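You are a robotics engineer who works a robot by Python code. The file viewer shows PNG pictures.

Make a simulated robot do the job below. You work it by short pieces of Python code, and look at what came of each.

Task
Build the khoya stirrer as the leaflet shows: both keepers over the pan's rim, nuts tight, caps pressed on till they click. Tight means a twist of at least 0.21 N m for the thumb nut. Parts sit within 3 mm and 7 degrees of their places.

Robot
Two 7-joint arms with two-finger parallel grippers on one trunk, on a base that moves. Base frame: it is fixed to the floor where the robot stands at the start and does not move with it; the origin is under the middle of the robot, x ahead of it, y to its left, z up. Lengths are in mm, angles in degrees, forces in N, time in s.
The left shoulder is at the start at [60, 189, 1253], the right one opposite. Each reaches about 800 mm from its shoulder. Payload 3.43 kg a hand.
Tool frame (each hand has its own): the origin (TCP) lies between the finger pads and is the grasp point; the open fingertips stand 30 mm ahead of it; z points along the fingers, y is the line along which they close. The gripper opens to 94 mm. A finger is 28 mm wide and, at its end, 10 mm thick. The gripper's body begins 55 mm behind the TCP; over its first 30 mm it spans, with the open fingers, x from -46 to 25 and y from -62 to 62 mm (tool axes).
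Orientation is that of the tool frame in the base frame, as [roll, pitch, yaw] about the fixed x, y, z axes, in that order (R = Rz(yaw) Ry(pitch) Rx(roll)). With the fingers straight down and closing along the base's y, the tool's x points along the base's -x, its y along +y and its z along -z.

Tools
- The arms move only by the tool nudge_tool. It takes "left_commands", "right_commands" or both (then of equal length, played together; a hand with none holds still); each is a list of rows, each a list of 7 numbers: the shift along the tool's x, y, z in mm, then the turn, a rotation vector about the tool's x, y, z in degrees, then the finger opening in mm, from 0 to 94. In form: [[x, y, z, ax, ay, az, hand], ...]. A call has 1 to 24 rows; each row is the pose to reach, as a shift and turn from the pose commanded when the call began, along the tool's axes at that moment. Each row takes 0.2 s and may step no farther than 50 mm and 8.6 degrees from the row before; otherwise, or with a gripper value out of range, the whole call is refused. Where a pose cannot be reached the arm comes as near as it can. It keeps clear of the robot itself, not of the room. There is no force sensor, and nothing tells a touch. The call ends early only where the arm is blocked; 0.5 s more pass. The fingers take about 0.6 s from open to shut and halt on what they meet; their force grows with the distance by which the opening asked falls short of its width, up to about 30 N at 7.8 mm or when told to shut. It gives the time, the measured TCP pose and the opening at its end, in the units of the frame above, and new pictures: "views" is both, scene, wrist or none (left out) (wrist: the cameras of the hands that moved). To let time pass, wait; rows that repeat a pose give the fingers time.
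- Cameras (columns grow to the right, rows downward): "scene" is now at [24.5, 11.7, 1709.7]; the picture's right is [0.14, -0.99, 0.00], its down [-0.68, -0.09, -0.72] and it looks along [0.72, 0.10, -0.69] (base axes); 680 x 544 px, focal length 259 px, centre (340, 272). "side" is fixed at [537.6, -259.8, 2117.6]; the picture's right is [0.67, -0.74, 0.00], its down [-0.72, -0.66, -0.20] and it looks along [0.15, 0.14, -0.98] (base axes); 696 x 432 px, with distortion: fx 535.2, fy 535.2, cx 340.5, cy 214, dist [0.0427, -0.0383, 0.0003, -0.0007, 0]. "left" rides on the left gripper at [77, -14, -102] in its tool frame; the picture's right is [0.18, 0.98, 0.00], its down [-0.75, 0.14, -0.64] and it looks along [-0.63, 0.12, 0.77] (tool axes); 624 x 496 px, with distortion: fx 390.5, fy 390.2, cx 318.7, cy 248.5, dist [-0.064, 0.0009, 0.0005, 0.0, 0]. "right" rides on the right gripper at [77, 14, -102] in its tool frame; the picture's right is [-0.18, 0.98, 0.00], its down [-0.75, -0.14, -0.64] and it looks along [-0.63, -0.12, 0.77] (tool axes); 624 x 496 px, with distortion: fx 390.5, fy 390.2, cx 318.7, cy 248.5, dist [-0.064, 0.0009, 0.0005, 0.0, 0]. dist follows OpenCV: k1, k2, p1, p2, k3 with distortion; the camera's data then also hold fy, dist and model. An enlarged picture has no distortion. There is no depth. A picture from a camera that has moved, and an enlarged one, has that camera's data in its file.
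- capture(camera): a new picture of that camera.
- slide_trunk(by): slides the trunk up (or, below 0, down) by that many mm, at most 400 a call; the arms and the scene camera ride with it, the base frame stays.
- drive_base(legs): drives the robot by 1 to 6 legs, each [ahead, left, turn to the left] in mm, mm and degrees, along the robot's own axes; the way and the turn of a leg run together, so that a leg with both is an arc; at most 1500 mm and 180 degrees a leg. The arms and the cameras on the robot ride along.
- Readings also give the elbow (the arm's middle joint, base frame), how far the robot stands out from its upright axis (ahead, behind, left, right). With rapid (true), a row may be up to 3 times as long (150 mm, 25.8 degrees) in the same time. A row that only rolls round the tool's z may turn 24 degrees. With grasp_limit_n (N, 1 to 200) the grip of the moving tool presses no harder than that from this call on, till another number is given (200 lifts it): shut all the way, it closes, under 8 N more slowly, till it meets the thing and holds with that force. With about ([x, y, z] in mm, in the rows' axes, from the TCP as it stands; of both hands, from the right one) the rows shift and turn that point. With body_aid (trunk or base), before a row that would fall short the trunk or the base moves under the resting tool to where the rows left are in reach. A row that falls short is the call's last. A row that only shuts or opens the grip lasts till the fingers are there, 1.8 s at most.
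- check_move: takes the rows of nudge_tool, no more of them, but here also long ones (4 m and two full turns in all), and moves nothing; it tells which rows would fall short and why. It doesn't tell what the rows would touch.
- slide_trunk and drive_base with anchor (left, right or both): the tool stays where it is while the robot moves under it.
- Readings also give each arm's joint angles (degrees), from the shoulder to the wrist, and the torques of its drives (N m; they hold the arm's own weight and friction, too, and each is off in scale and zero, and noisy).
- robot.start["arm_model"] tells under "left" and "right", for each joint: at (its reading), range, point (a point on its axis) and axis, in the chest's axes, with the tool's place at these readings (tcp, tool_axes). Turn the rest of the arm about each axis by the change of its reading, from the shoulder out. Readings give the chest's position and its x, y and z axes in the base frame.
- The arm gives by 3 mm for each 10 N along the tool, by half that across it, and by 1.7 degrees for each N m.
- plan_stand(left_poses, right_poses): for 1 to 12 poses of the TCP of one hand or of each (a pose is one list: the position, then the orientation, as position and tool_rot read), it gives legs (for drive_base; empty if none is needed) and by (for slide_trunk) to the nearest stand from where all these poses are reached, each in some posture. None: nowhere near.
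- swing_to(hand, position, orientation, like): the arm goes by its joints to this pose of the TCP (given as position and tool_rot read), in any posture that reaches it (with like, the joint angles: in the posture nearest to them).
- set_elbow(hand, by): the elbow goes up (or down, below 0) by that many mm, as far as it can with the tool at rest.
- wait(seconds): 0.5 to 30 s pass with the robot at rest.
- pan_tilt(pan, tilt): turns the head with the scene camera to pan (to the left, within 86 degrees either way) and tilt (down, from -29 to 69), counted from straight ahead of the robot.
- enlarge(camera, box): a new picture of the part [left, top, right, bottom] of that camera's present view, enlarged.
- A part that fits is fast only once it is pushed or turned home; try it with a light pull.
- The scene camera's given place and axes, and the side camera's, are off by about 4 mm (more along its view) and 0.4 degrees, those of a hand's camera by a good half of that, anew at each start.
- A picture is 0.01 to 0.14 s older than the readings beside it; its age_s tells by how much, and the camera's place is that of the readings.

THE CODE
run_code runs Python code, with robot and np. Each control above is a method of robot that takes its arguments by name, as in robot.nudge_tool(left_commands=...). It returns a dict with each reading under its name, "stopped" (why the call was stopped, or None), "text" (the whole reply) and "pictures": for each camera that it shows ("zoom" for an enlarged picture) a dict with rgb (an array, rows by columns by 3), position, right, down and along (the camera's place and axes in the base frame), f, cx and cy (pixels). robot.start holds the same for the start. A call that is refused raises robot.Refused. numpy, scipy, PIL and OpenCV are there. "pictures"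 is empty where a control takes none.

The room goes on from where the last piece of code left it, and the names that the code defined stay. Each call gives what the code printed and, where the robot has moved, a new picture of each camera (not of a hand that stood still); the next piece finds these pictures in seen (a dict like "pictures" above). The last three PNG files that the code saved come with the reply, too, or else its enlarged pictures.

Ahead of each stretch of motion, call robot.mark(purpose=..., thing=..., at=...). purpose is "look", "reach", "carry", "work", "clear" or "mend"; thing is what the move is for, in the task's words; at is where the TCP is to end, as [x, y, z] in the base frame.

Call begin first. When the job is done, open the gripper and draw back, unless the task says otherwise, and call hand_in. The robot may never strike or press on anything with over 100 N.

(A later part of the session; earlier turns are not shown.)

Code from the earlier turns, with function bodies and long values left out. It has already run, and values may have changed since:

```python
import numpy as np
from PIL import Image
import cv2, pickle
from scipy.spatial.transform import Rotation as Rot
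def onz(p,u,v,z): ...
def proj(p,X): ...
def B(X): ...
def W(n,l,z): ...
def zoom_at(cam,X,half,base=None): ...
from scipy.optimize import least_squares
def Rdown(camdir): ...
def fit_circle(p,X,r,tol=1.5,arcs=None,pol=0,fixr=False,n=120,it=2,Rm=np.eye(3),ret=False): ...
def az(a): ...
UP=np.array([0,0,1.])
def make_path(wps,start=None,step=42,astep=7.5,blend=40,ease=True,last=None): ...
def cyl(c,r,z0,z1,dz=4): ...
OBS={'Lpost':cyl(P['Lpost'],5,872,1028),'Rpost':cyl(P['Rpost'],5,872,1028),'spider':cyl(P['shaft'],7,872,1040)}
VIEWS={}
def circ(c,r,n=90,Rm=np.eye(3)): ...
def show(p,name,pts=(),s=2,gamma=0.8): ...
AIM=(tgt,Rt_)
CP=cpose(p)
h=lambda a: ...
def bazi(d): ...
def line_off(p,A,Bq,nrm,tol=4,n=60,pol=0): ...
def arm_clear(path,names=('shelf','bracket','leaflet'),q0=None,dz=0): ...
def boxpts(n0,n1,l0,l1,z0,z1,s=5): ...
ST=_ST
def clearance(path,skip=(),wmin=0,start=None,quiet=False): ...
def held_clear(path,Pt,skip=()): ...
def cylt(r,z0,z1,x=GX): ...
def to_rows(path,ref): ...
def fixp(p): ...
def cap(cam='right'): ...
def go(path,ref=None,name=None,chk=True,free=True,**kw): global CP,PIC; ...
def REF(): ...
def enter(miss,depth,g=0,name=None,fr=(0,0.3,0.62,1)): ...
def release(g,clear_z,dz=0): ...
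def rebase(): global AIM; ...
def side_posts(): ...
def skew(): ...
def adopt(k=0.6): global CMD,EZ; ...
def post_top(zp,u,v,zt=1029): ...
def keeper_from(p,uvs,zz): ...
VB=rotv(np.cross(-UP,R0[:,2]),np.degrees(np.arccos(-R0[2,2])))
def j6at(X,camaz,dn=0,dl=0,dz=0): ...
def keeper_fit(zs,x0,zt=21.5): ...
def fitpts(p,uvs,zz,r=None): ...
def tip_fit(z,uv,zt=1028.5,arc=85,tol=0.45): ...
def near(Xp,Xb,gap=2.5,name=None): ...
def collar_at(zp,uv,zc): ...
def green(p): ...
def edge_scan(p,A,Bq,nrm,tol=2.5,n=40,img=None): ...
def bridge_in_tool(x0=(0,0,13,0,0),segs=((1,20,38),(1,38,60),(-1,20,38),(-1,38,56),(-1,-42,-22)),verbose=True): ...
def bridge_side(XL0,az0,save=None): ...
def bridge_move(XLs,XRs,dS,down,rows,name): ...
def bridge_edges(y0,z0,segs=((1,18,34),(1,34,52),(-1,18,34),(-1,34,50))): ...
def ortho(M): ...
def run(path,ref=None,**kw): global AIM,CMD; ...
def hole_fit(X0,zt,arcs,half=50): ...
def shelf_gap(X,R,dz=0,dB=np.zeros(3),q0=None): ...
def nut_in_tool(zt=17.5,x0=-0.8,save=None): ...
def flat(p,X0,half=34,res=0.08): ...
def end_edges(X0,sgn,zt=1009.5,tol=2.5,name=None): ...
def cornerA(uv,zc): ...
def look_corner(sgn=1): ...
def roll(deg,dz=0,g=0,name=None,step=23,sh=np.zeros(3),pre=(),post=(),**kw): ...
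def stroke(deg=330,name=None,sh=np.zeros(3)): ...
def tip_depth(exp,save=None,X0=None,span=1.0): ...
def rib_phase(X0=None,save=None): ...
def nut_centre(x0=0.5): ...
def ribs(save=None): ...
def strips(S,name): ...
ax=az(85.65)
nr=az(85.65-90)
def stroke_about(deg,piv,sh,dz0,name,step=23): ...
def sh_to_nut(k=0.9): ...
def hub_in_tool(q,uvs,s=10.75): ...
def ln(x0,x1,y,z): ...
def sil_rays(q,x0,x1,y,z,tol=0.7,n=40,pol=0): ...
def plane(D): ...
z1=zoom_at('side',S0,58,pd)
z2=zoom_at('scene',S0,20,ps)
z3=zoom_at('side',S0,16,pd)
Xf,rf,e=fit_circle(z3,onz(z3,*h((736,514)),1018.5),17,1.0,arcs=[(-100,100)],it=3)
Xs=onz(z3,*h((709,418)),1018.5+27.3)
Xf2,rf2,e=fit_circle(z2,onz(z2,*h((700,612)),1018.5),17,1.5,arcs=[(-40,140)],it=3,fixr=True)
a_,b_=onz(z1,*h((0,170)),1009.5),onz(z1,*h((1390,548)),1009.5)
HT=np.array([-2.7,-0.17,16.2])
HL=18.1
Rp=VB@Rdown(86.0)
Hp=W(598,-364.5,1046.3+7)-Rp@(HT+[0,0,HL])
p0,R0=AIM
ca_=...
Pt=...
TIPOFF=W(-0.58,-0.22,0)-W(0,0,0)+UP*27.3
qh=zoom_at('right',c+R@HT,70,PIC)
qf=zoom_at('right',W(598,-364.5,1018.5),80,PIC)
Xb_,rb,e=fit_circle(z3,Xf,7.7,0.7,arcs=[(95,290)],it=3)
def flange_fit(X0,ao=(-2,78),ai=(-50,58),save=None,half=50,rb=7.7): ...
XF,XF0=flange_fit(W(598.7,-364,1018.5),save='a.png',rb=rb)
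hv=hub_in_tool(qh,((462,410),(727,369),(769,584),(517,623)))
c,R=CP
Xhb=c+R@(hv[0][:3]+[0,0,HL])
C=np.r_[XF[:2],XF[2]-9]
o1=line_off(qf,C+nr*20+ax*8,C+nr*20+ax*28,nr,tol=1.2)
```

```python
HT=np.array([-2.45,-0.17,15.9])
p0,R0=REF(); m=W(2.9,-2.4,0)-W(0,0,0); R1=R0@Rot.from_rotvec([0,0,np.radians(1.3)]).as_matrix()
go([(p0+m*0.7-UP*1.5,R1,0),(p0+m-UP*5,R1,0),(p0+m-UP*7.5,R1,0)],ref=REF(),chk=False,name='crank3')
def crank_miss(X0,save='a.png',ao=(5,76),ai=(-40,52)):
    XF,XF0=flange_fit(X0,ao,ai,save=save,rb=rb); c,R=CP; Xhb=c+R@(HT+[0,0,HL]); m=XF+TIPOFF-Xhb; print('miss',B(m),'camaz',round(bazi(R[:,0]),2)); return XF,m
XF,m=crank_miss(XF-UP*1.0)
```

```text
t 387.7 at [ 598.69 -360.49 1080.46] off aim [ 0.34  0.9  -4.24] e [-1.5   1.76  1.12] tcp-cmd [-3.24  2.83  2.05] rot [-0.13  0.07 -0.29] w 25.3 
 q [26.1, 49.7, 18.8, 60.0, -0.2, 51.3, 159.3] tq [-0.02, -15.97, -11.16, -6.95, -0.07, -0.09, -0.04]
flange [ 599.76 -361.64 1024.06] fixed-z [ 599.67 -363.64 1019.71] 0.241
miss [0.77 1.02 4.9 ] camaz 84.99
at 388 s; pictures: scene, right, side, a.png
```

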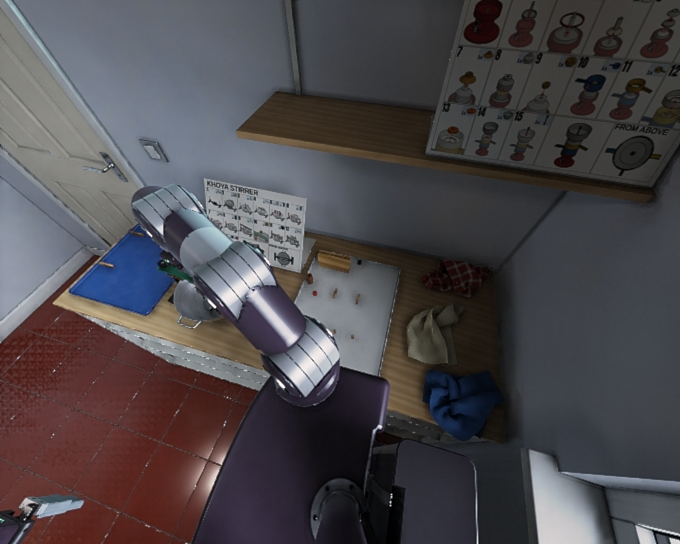

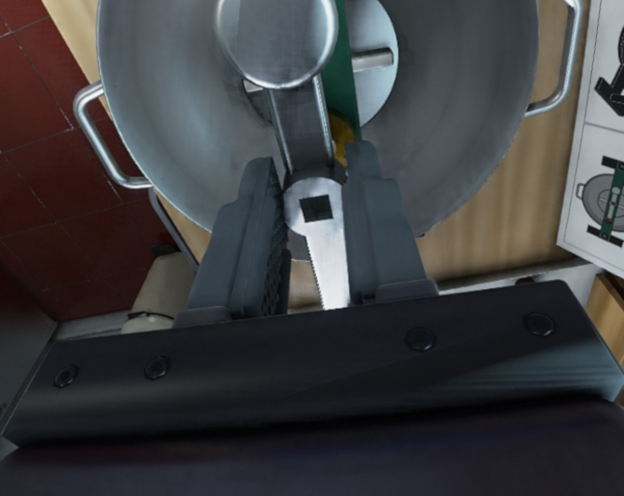

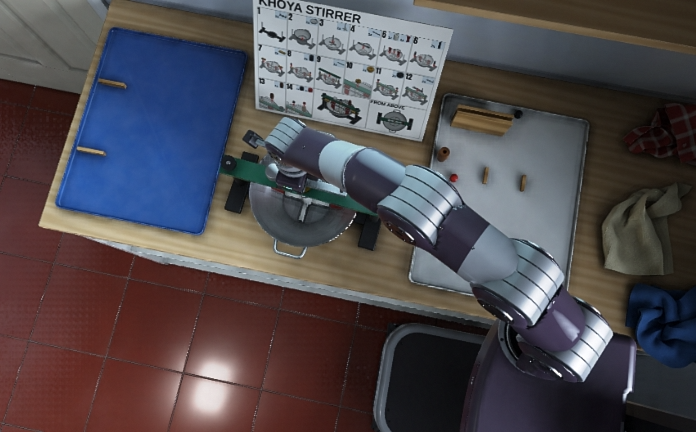

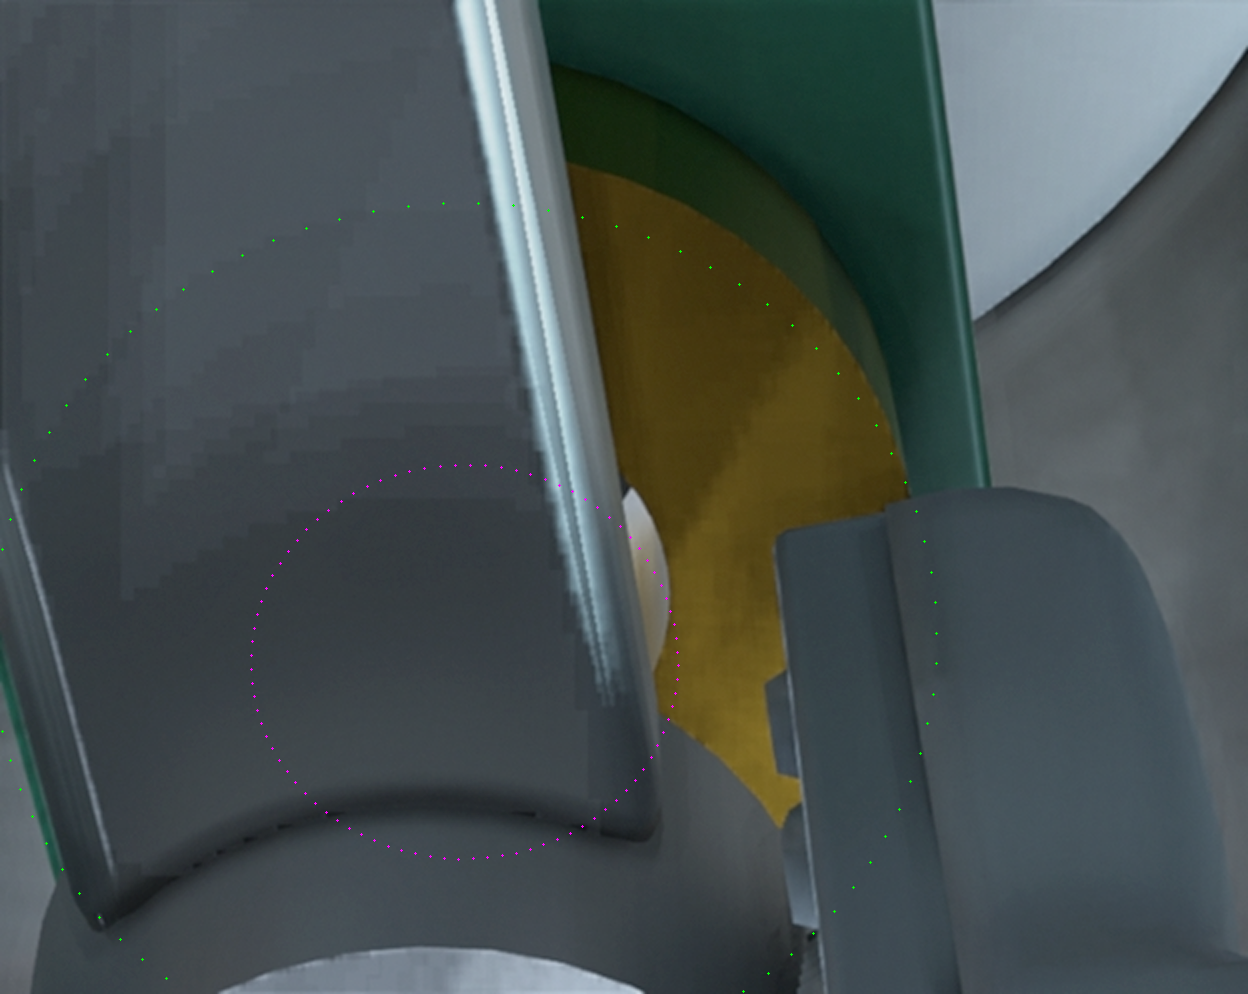

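```python
qq=zoom_at('right',W(598.84,-363.51,1019.71)+az(30)*9,50,PIC)
X0,_,e=fitpts(qq,[(570,163),(660,195),(740,243),(832,330),(897,437),(909,495)],1017.5,17); print(B(X0),e)
XF,m=crank_miss(X0,ao=(14,70),ai=(-22,22))
```

```text
[ 599.5  -362.37 1017.5 ] 0.12320960409414639
flange [ 599.45 -362.65 1016.59] fixed-z [ 599.46 -362.26 1017.5 ] 0.008
miss [ 0.46  0.01 -2.57] camaz 84.99
at 388 s; pictures: a.png
```

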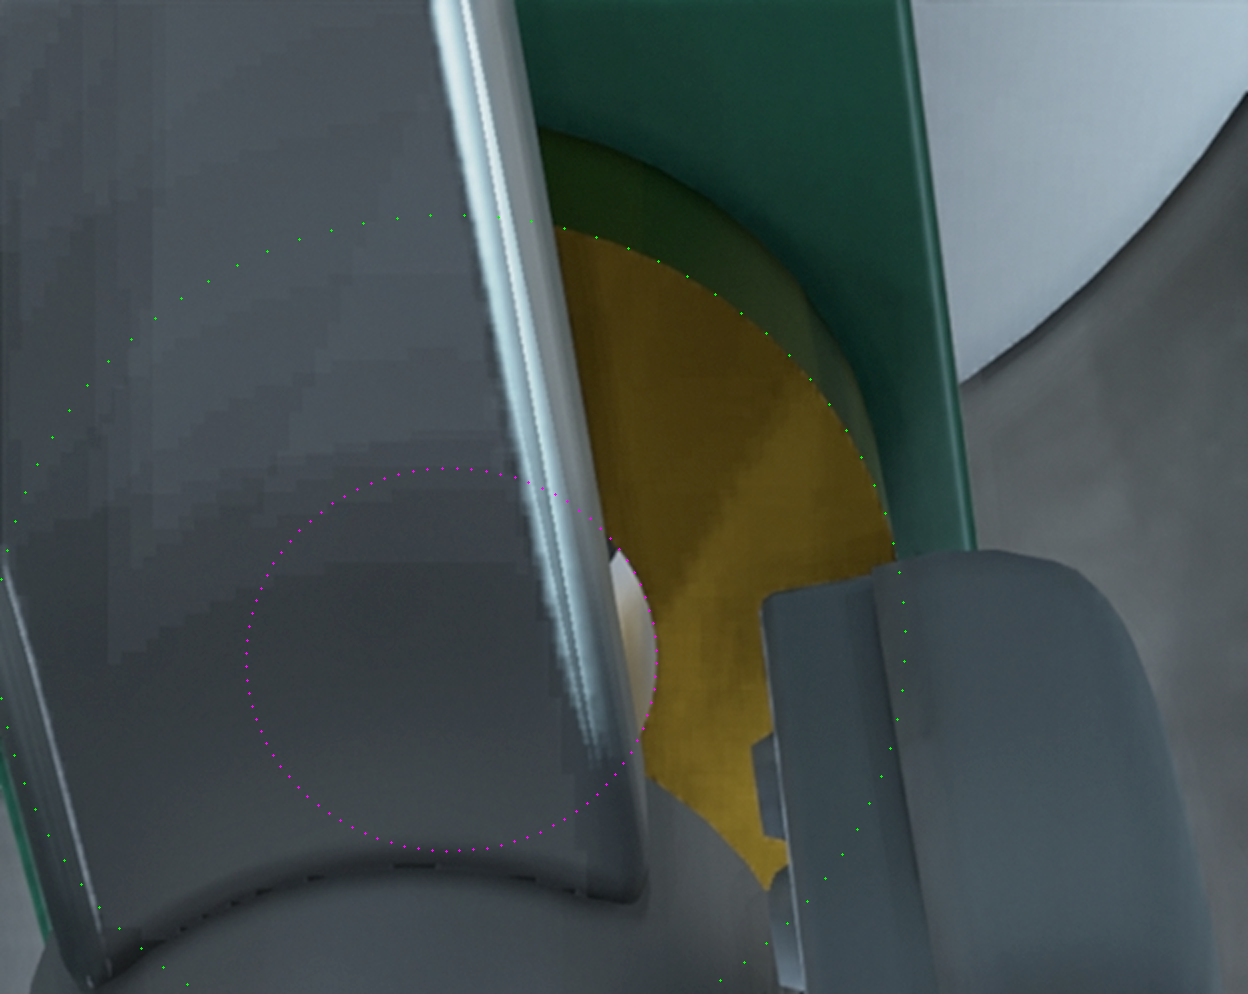

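```python
lag,dt=enter(m,11.8,0,'crank4')
c,R=CP; qh=zoom_at('right',c+R@HT,30,PIC); show(qh,'b.png',[circ(c+R@(HT+[0,0,8.9]),3.0),circ(c+R@(HT+[0,0,9.9]),4.0)],2,0.6)
qq=zoom_at('right',XF+az(30)*9,50,PIC); show(qq,'a.png',[circ(XF,17)],2)
```

```text
t 388.8 at [ 599.1  -360.79 1069.29] off aim [-0.05 -0.32  0.63] e [-1.55  1.45  2.39] tcp-cmd [-3.22  2.64  1.15] rot [-0.16  0.09 -0.27] w 25.3 
 q [26.2, 51.0, 19.1, 59.5, -0.2, 50.1, 159.2] tq [-0.08, -16.14, -11.04, -6.69, -0.08, -0.06, -0.01]
lag 1.9 dtq [-0.17  0.12  0.26]
at 389 s; pictures: scene, right, side, b.png, a.png
```

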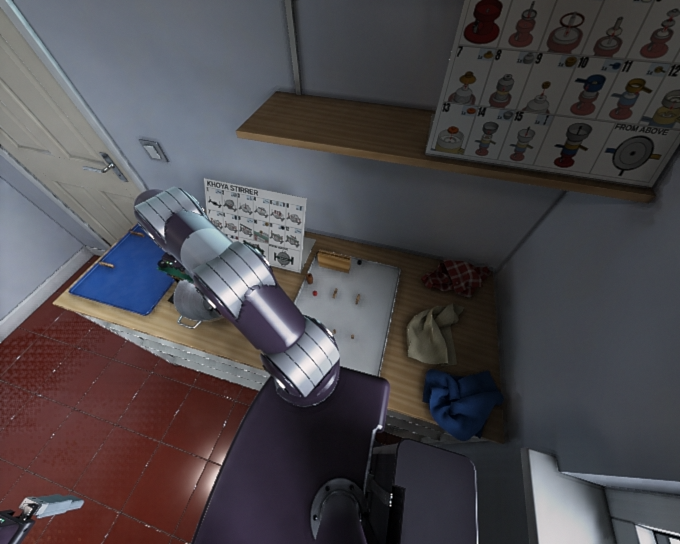

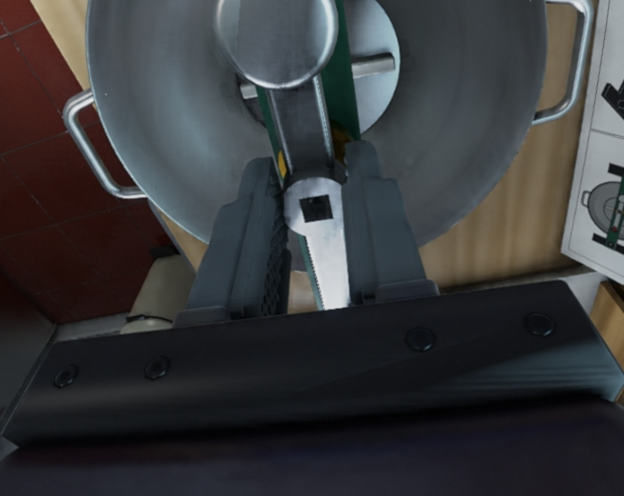

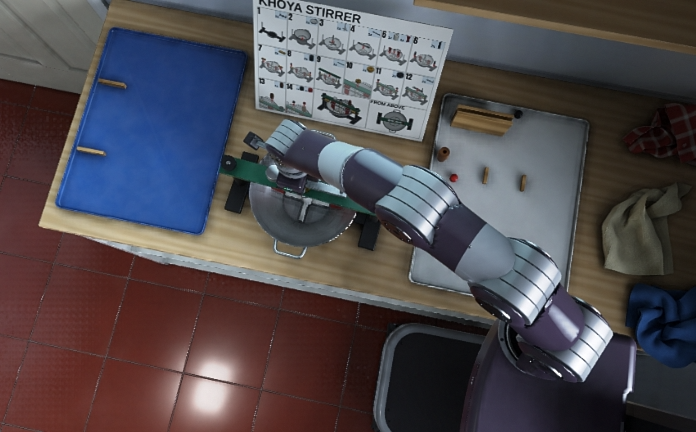

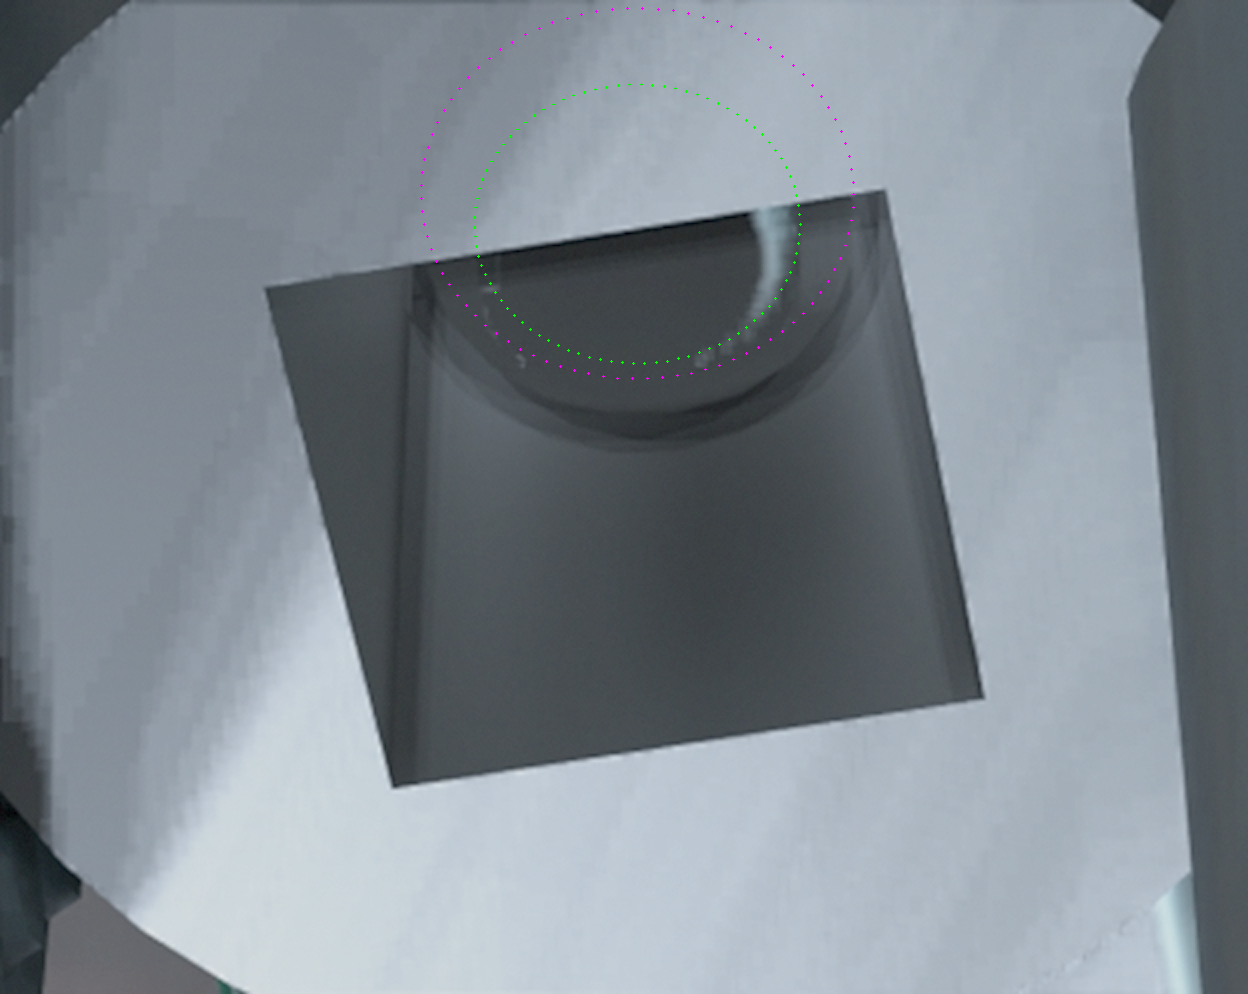

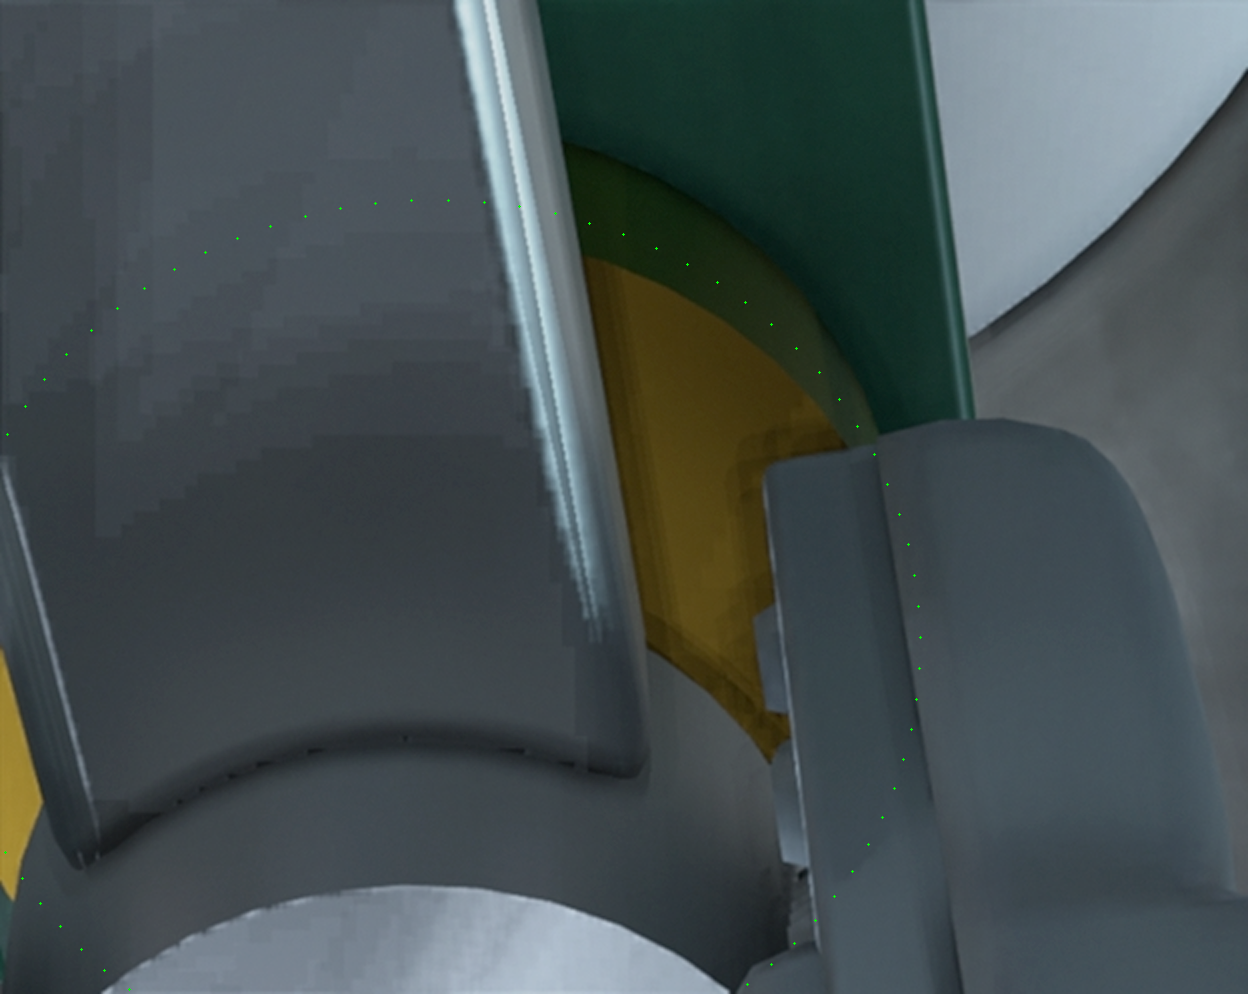

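```python
lag,dt=enter(CP[1]@np.array([-0.45,-0.05,0]),4.8,0,'crank5',fr=(0.15,0.55,1))
c,R=CP; qh=zoom_at('right',c+R@HT,30,PIC); show(qh,'b.png',[circ(c+R@(HT+[0,0,4.1]),3.0),circ(c+R@(HT+[0,0,5.1]),4.0)],2,0.6)
```

```text
t 389.8 at [ 598.23 -360.92 1063.98] off aim [-0.77  0.31 -0.51] e [-2.32  1.76  1.36] tcp-cmd [-3.66  2.59  0.65] rot [-0.2   0.03 -0.28] w 25.3 
 q [26.1, 51.8, 19.2, 59.1, -0.2, 49.8, 159.4] tq [-0.25, -15.76, -11.16, -7.35, 0.08, -0.25, -0.08]
lag 0.9 dtq [ 0.38 -0.12 -0.66]
at 390 s; pictures: scene, right, side, b.png
```

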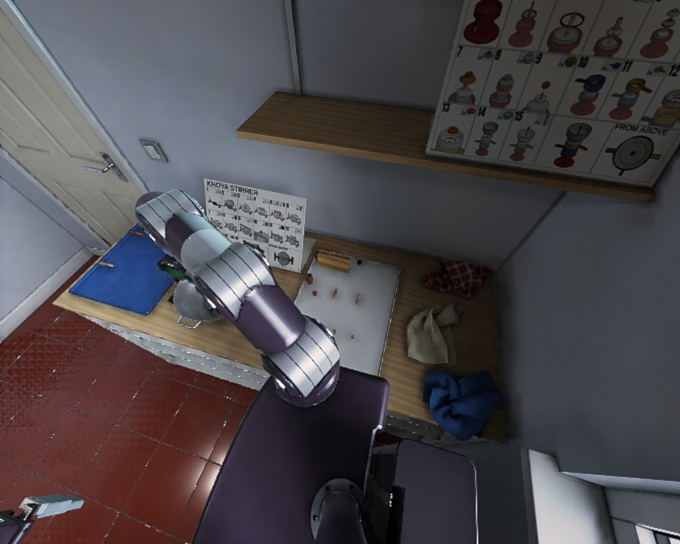

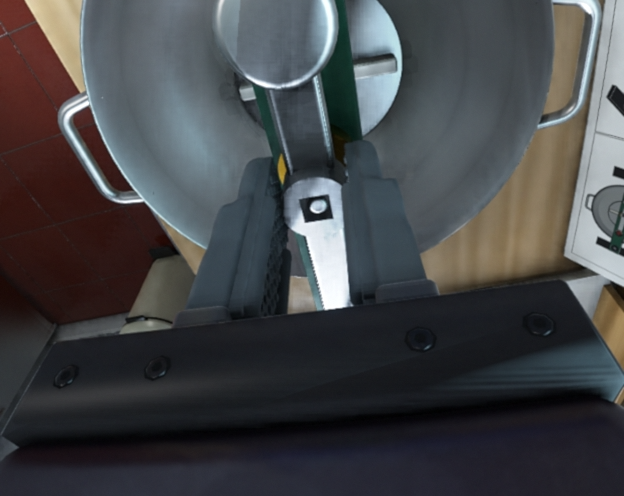

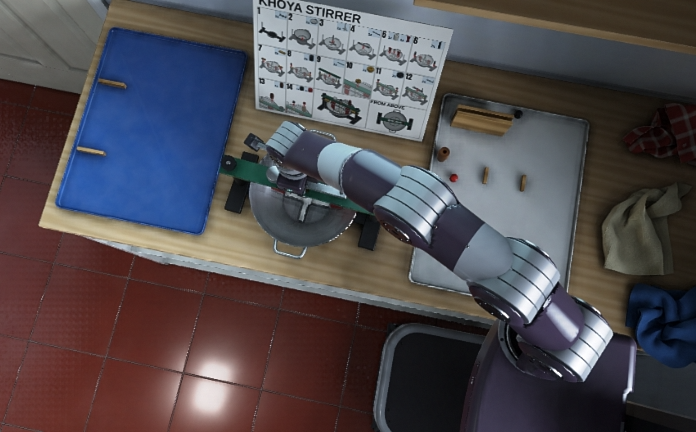

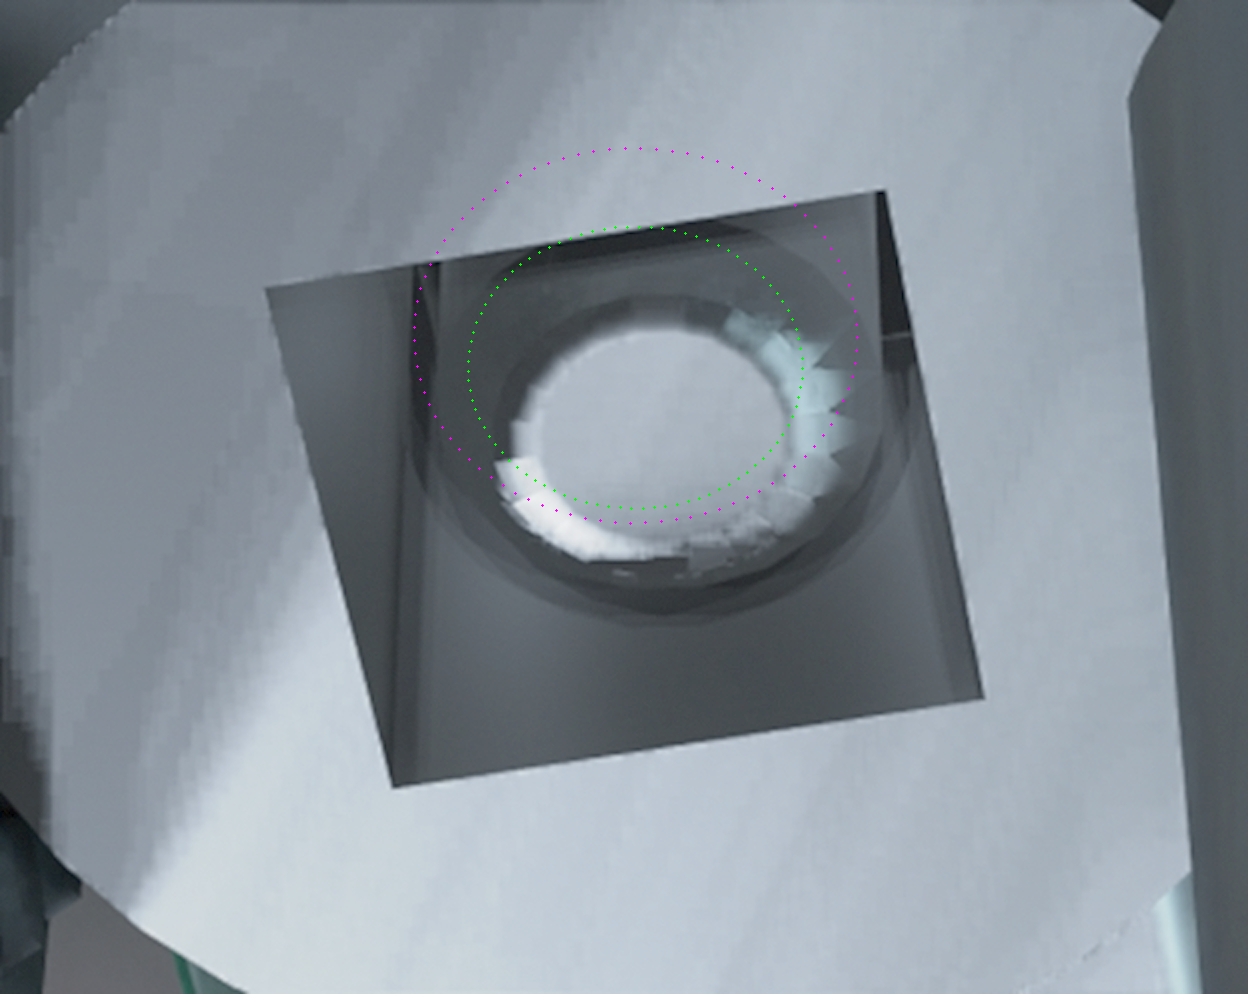

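```python
p0,R0=REF(); m=CP[1]@np.array([-0.2,0.35,0]); t0=np.array(ST['right_joint torques'])
go([(p0+m-UP*d,R0,0) for d in (3,8,11.6,13.2)],ref=REF(),chk=False,name='crank6'); print(np.array(ST['right_joint torques'])-t0)
c,R=CP; qh=zoom_at('right',c+R@(HT-[0,0,3]),45,PIC); show(qh,'b.png',[circ(c+R@(HT+[0,0,-9.5]),2.5)],2,0.6)
qq=zoom_at('right',XF+az(60)*12,70,PIC); show(qq,'a.png',[circ(c+R@(HT+[0,0,HL]),17)],2)
```

```text
t 390.8 at [ 597.9  -360.38 1051.17] off aim [-0.67  0.77  0.39] e [-2.99  2.53  2.13] tcp-cmd [-4.48  3.94  2.85] rot [-0.18  0.05 -0.19] w 25.3 
 q [26.2, 53.2, 19.5, 58.5, -0.2, 48.6, 159.2] tq [0.12, -13.72, -9.97, -6.11, -0.07, -0.19, -0.06]
[ 0.37  2.04  1.19  1.24 -0.15  0.06  0.02]
at 391 s; pictures: scene, right, side, b.png, a.png
```

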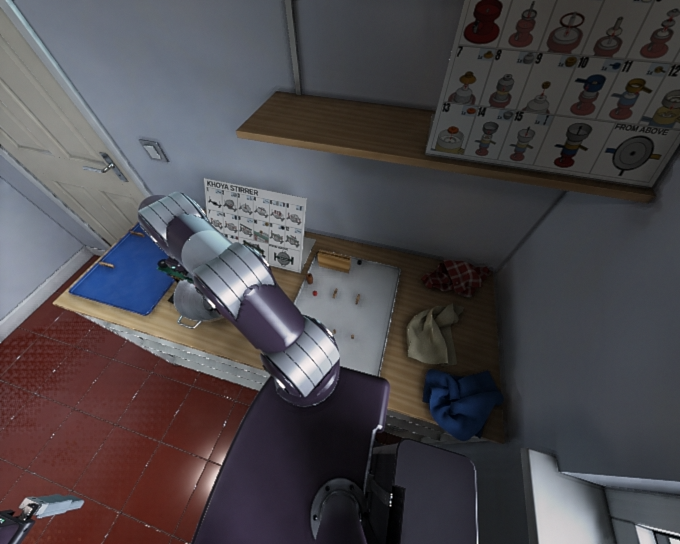

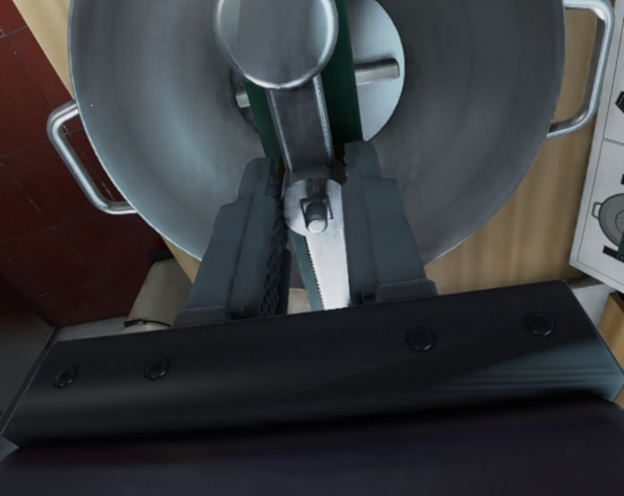

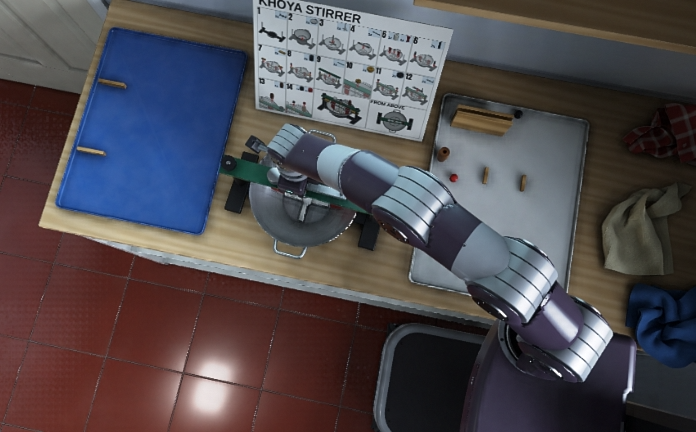

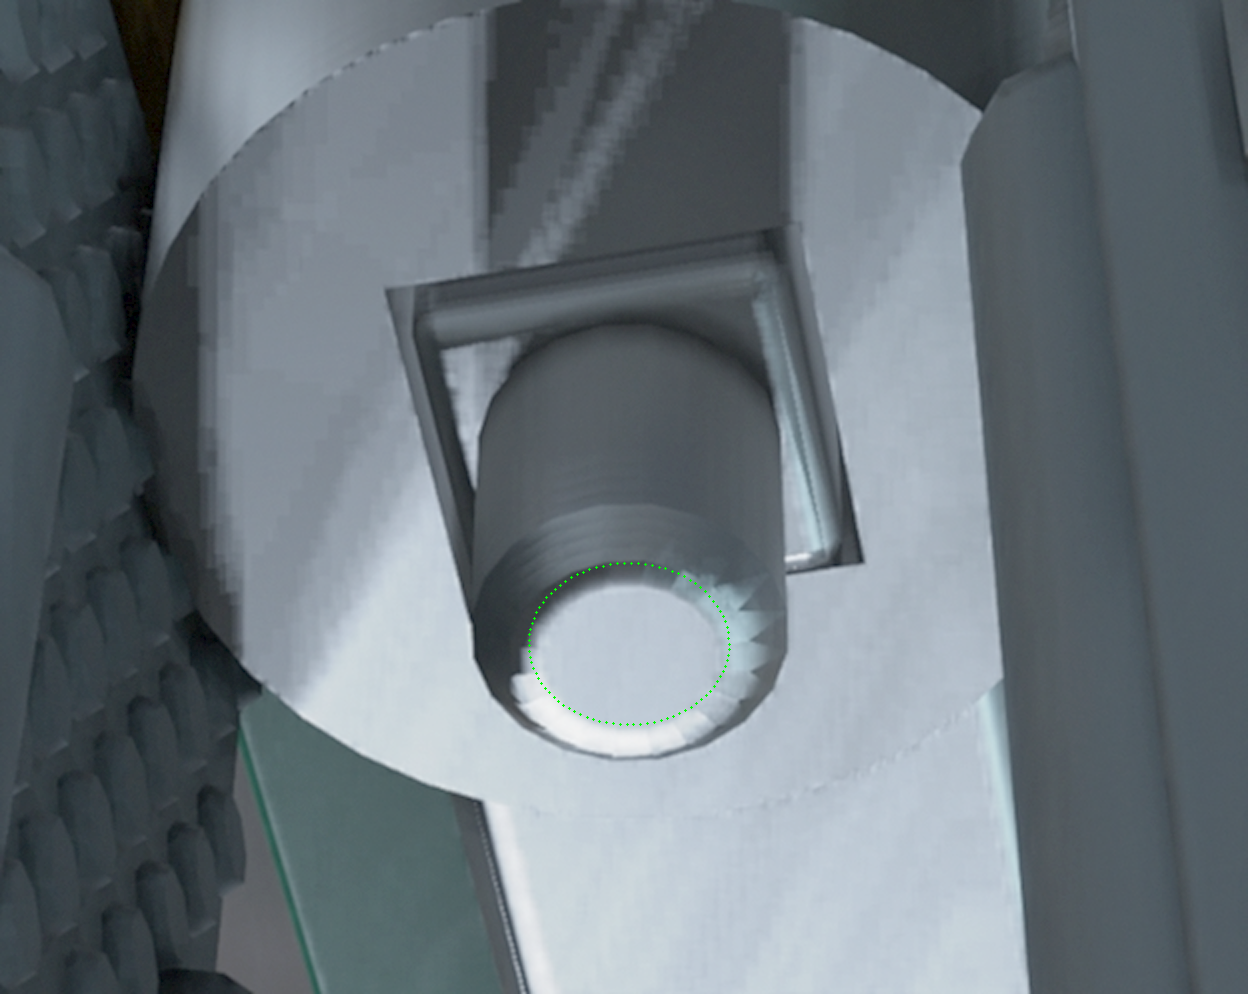

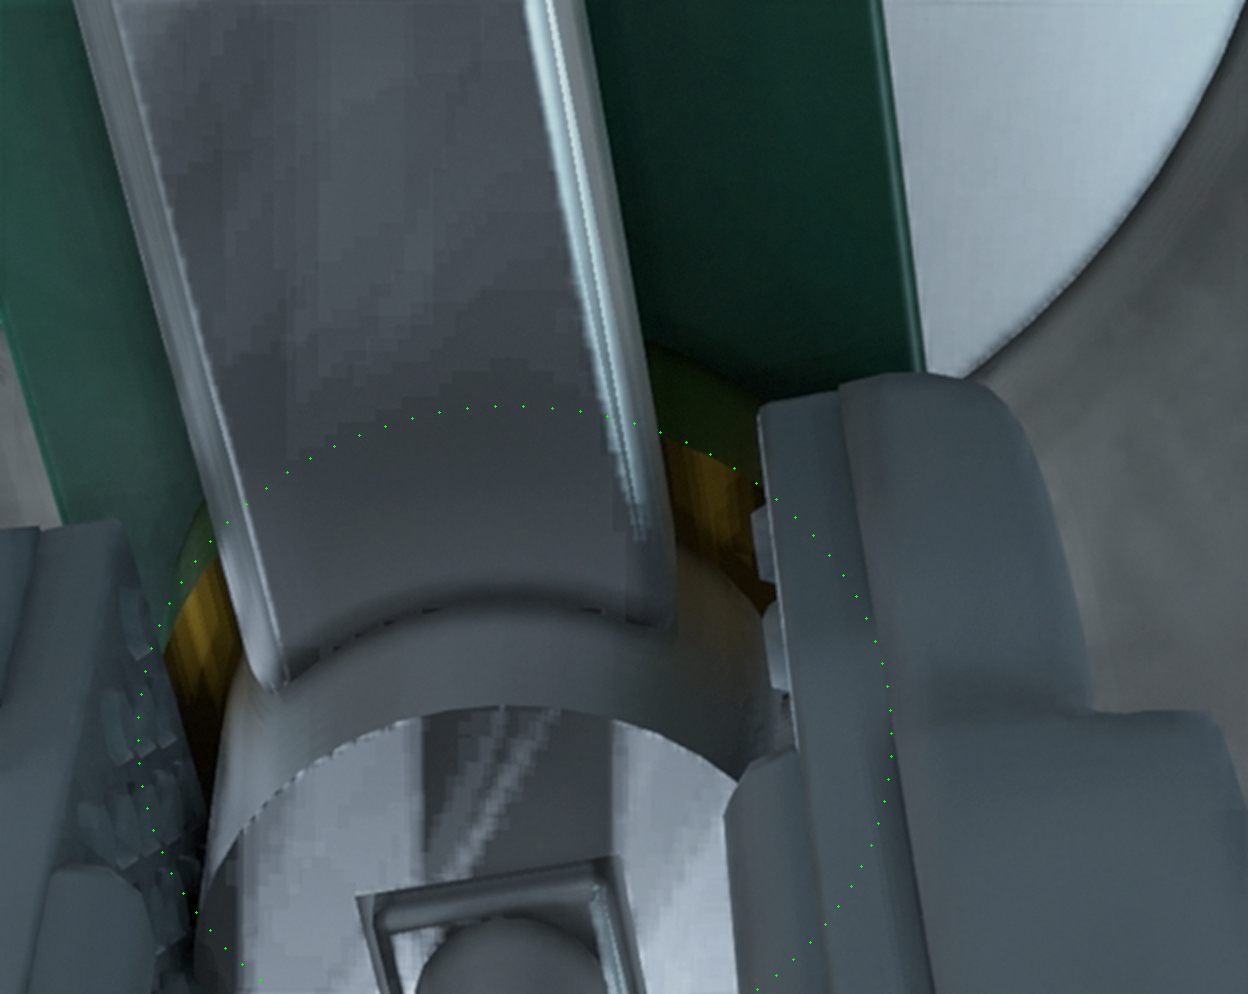

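```python
SHF=W(598,-364.5,0); PIN=SHF-az(85.4)*90
OBS['crankon']=np.vstack([cyl(SHF+az(85.4)*61,17,1018,1043),cyl(SHF,13,1018,1037),np.array([SHF+az(85.4)*a_+az(-4.6)*b_+UP*1027 for a_ in range(-101,60,4) for b_ in (-9,0,9)])]); OBS['pin']=cyl(PIN,4,1026,1081)
pd=cap('side'); ps=cap('scene'); X=W(750,-675,890)
z1=zoom_at('side',X,30,pd); z2=zoom_at('scene',X,20,ps); show(z1,'a.png',[circ(W(767,-661,911),12)],2); show(z2,'b.png',[circ(W(767,-661,911),12)],2)
for ca in (110,125,140,155,170,185,200):
    Rg=VB@Rdown(ca); Gg=W(767,-661,908); print(ca,end=' '); clearance([(Gg+UP*d,Rg,44) for d in (90,60,30,0)],skip=('grip',),start=(Gg+UP*100,Rg,44))
```

```text
110 hand {'leaflet': (28.2, 'f1b', 3), 'rack': (18.0, 'body', 3), 'capR': (11.5, 'f2b', 3)}
125 hand {'leaflet': (28.5, 'f1b', 3), 'rack': (18.7, 'body', 3), 'capR': (12.0, 'f2b', 3)}
140 hand {'leaflet': (29.2, 'f1b', 3), 'rack': (28.5, 'body', 3), 'capR': (11.5, 'f2b', 3)}
155 hand {'leaflet': (24.1, 'body', 3), 'capR': (12.4, 'f2b', 3)}
170 hand {'leaflet': (28.5, 'body2', 3), 'capR': (17.8, 'f2', 3)}
185 hand {'capR': (25.8, 'f2', 3)}
200 hand {'rack': (23.9, 'body', 3)}
at 391 s; pictures: a.png, b.png
```

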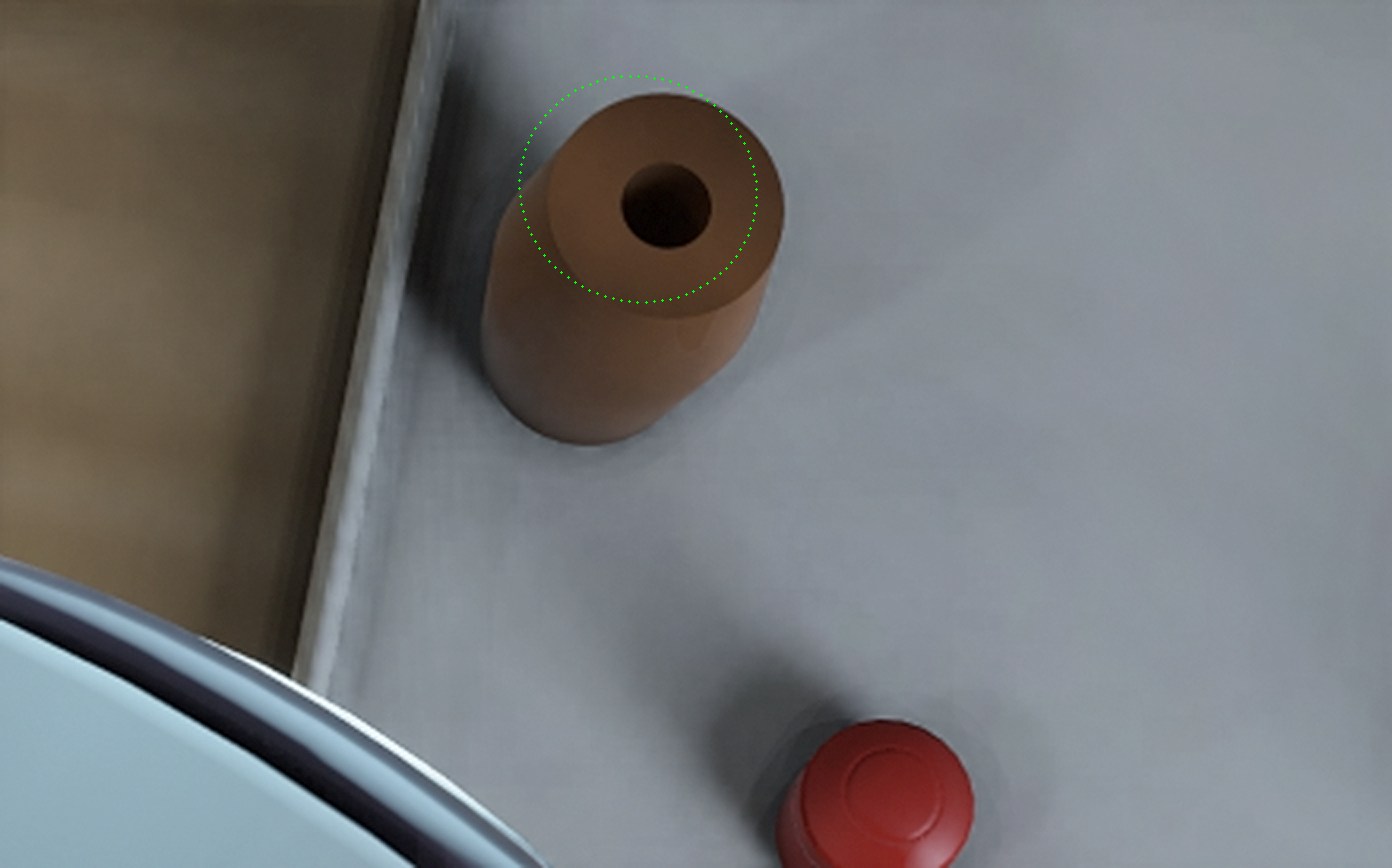

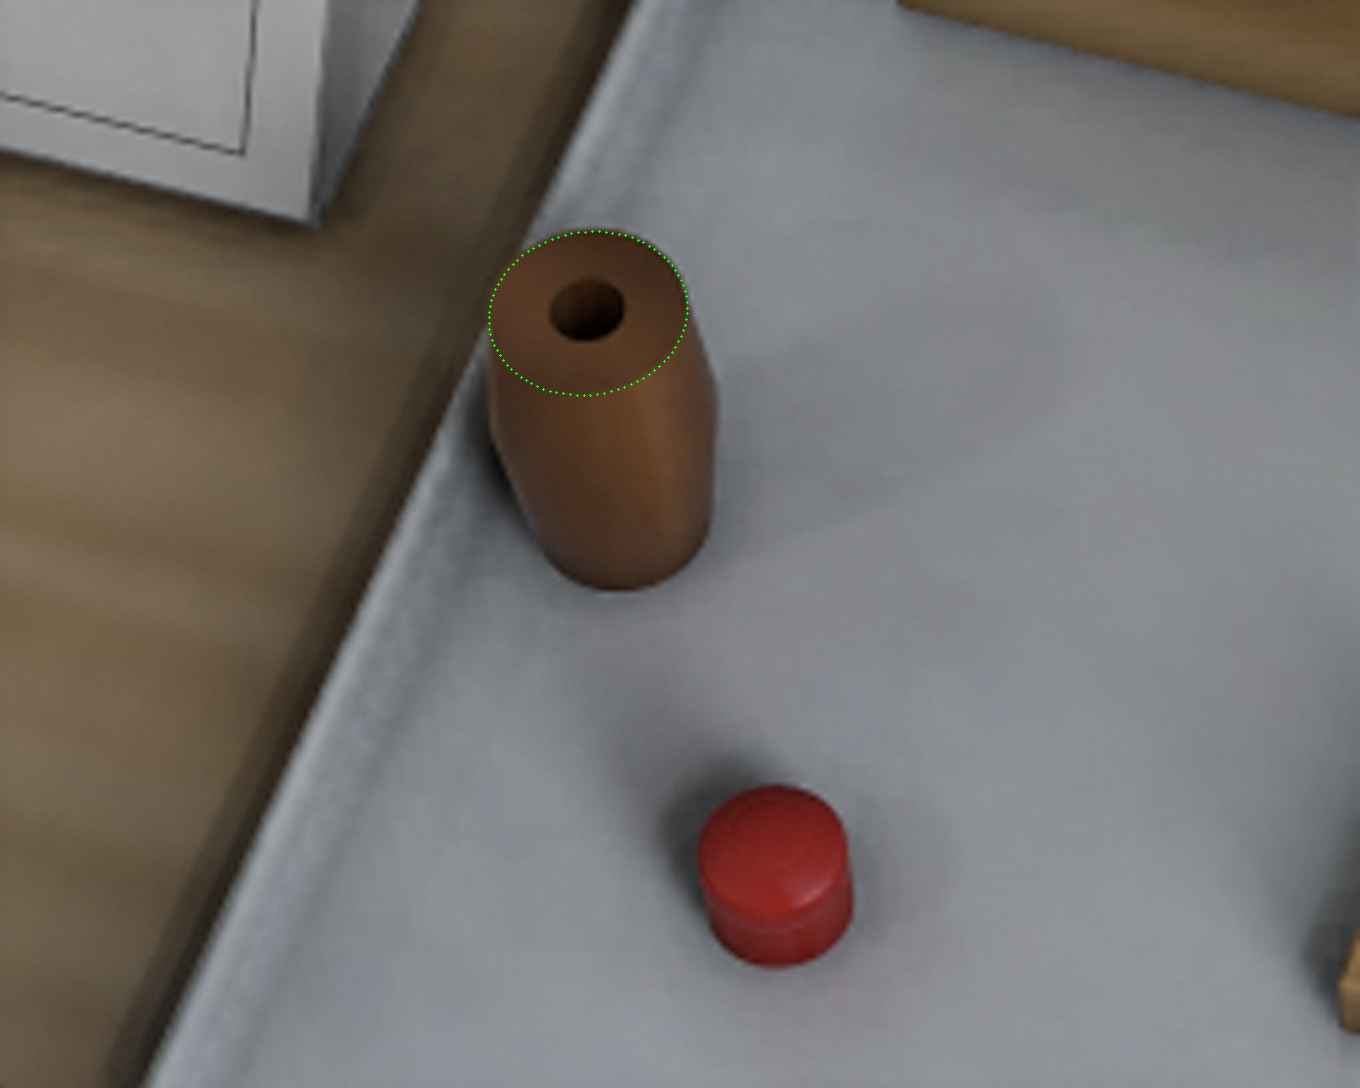

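```python
Xs=onz(z1,*h((667,205)),911); Xc=onz(z2,*h((588,310)),911); print('grip top side',B(Xs),'scene',B(Xc))
for zz in (872,876,880,884):
    a1,a2=onz(z1,*h((435,0)),zz)-Xs,onz(z1,*h((312,680)),zz)-Xs; b1,b2=onz(z2,*h((662,0)),zz)-Xc,onz(z2,*h((172,1088)),zz)-Xc
    f=lambda p,q: (np.interp(0,sorted([B(p)[0],B(q)[0]]),[B(x)[1] for x in sorted([p,q],key=lambda x:B(x)[0])]).round(1),round(bazi(p-q),1))
    print(zz,'rim crest offset side',f(a1,a2),'scene',f(b1,b2))
for k in ('R5','nutRhover'):
    p=VIEWS[k]; print(k,proj(p,W(767,-661,911)))
p=VIEWS['R5']; im=p['rgb'][180:330,420:600]; Image.fromarray(cv2.resize(im,None,fx=6,fy=6,interpolation=cv2.INTER_CUBIC)).save('a.png')
```

```text
grip top side [ 765.9  -664.16  911.  ] scene [ 767.34 -660.97  911.  ]
872 rim crest offset side (np.float64(22.4), -0.6) scene (np.float64(20.9), -1.3)
876 rim crest offset side (np.float64(22.9), -0.6) scene (np.float64(19.6), -1.3)
880 rim crest offset side (np.float64(23.3), -0.6) scene (np.float64(18.2), -1.3)
884 rim crest offset side (np.float64(23.7), -0.6) scene (np.float64(16.8), -1.3)
R5 [[513.92 276.21]]
nutRhover [[681.48 -71.84]]
at 391 s; pictures: a.png
```

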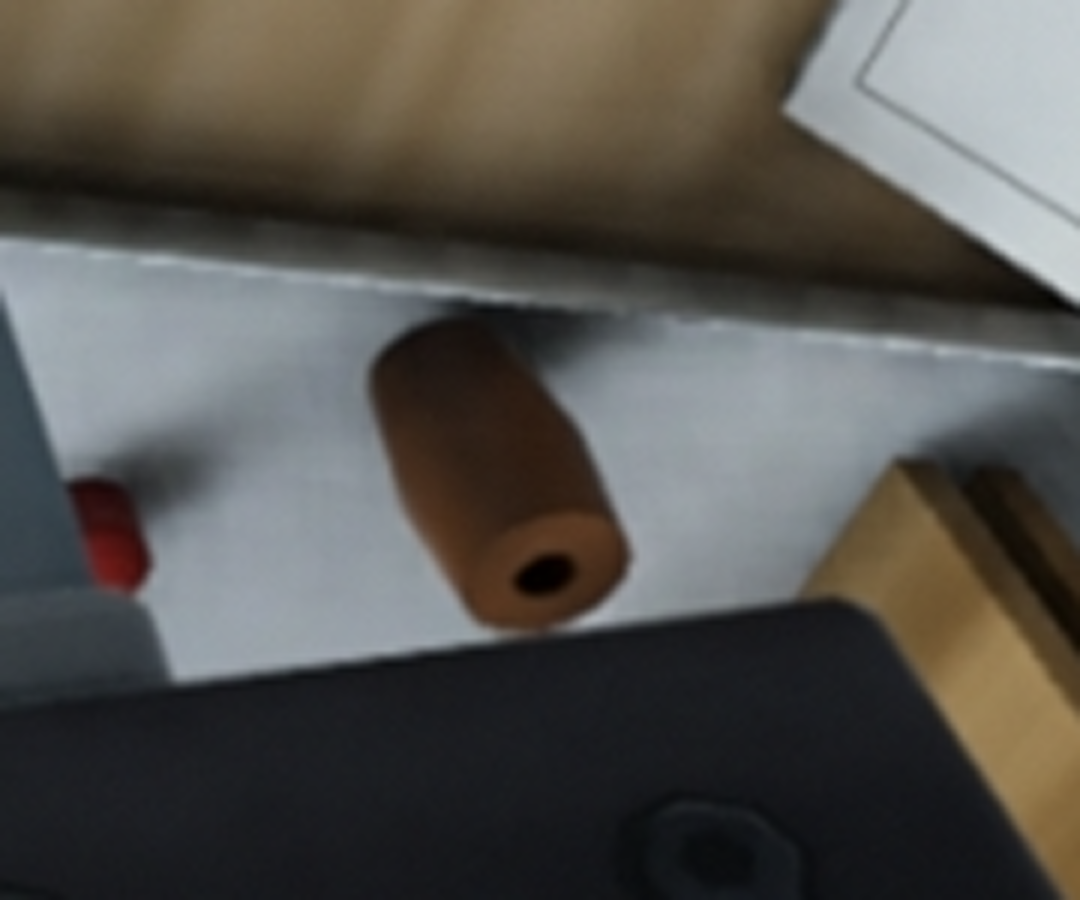

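```python
OBS['rimL']=boxpts(470,925,-642,-636,865,878)
Rg=VB@Rdown(92); Hg=W(767,-661.5,911+30+14)
p0,R0=AIM
pa=[(p0+UP*0.8,R0,42),(p0+UP*11,R0,44)]
pa+=make_path([(p0+UP*62,R0,44),(W(665,-460,1112),VB@Rdown(88),44),(W(745,-630,1040),Rg,44),(Hg+UP*35,Rg,44),(Hg,Rg,44)],start=pa[-1],blend=30)
print(len(pa),[B(p).round() for p,R,g in pa]); clearance(pa[3:],start=pa[2]); arm_clear(pa)
dn=[(Hg-UP*d,Rg,44) for d in (15,30,48)]; clearance(dn,skip=('grip',),start=pa[-1])
```

```text
15 [array([ 599., -361., 1052.]), array([ 599., -361., 1062.]), array([ 599., -361., 1083.]), array([ 610., -378., 1112.]), array([ 632., -410., 1112.]), array([ 653., -443., 1112.]), array([ 672., -476., 1105.]), array([ 688., -508., 1091.]), array([ 703., -541., 1078.]), array([ 719., -574., 1064.]), array([ 734., -607., 1050.]), array([ 749., -635., 1029.]), array([ 762., -654.,  998.]), array([ 767., -662.,  971.]), array([ 767., -662.,  955.])]
hand {'shaft': (17.1, 'f2', 0), 'grip': (12.2, 'f1', 11), 'crankon': (23.9, 'f2', 0), 'pin': (19.0, 'f2', 2)}
arm {'shelf': (65, 12), 'bracket': (105, 10), 'leaflet': (98, 14)} ik err 0.0 q end [ 68.  49.  33.  72.  -0.  25. 111.] j6 25.0 53.0 j7 111.0 159.0
hand {'rack': (23.8, 'body', 2), 'capR': (14.2, 'f2', 2), 'rimL': (4.3, 'f1', 2)}
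at 391 s; pictures: none, as the robot has not moved
```

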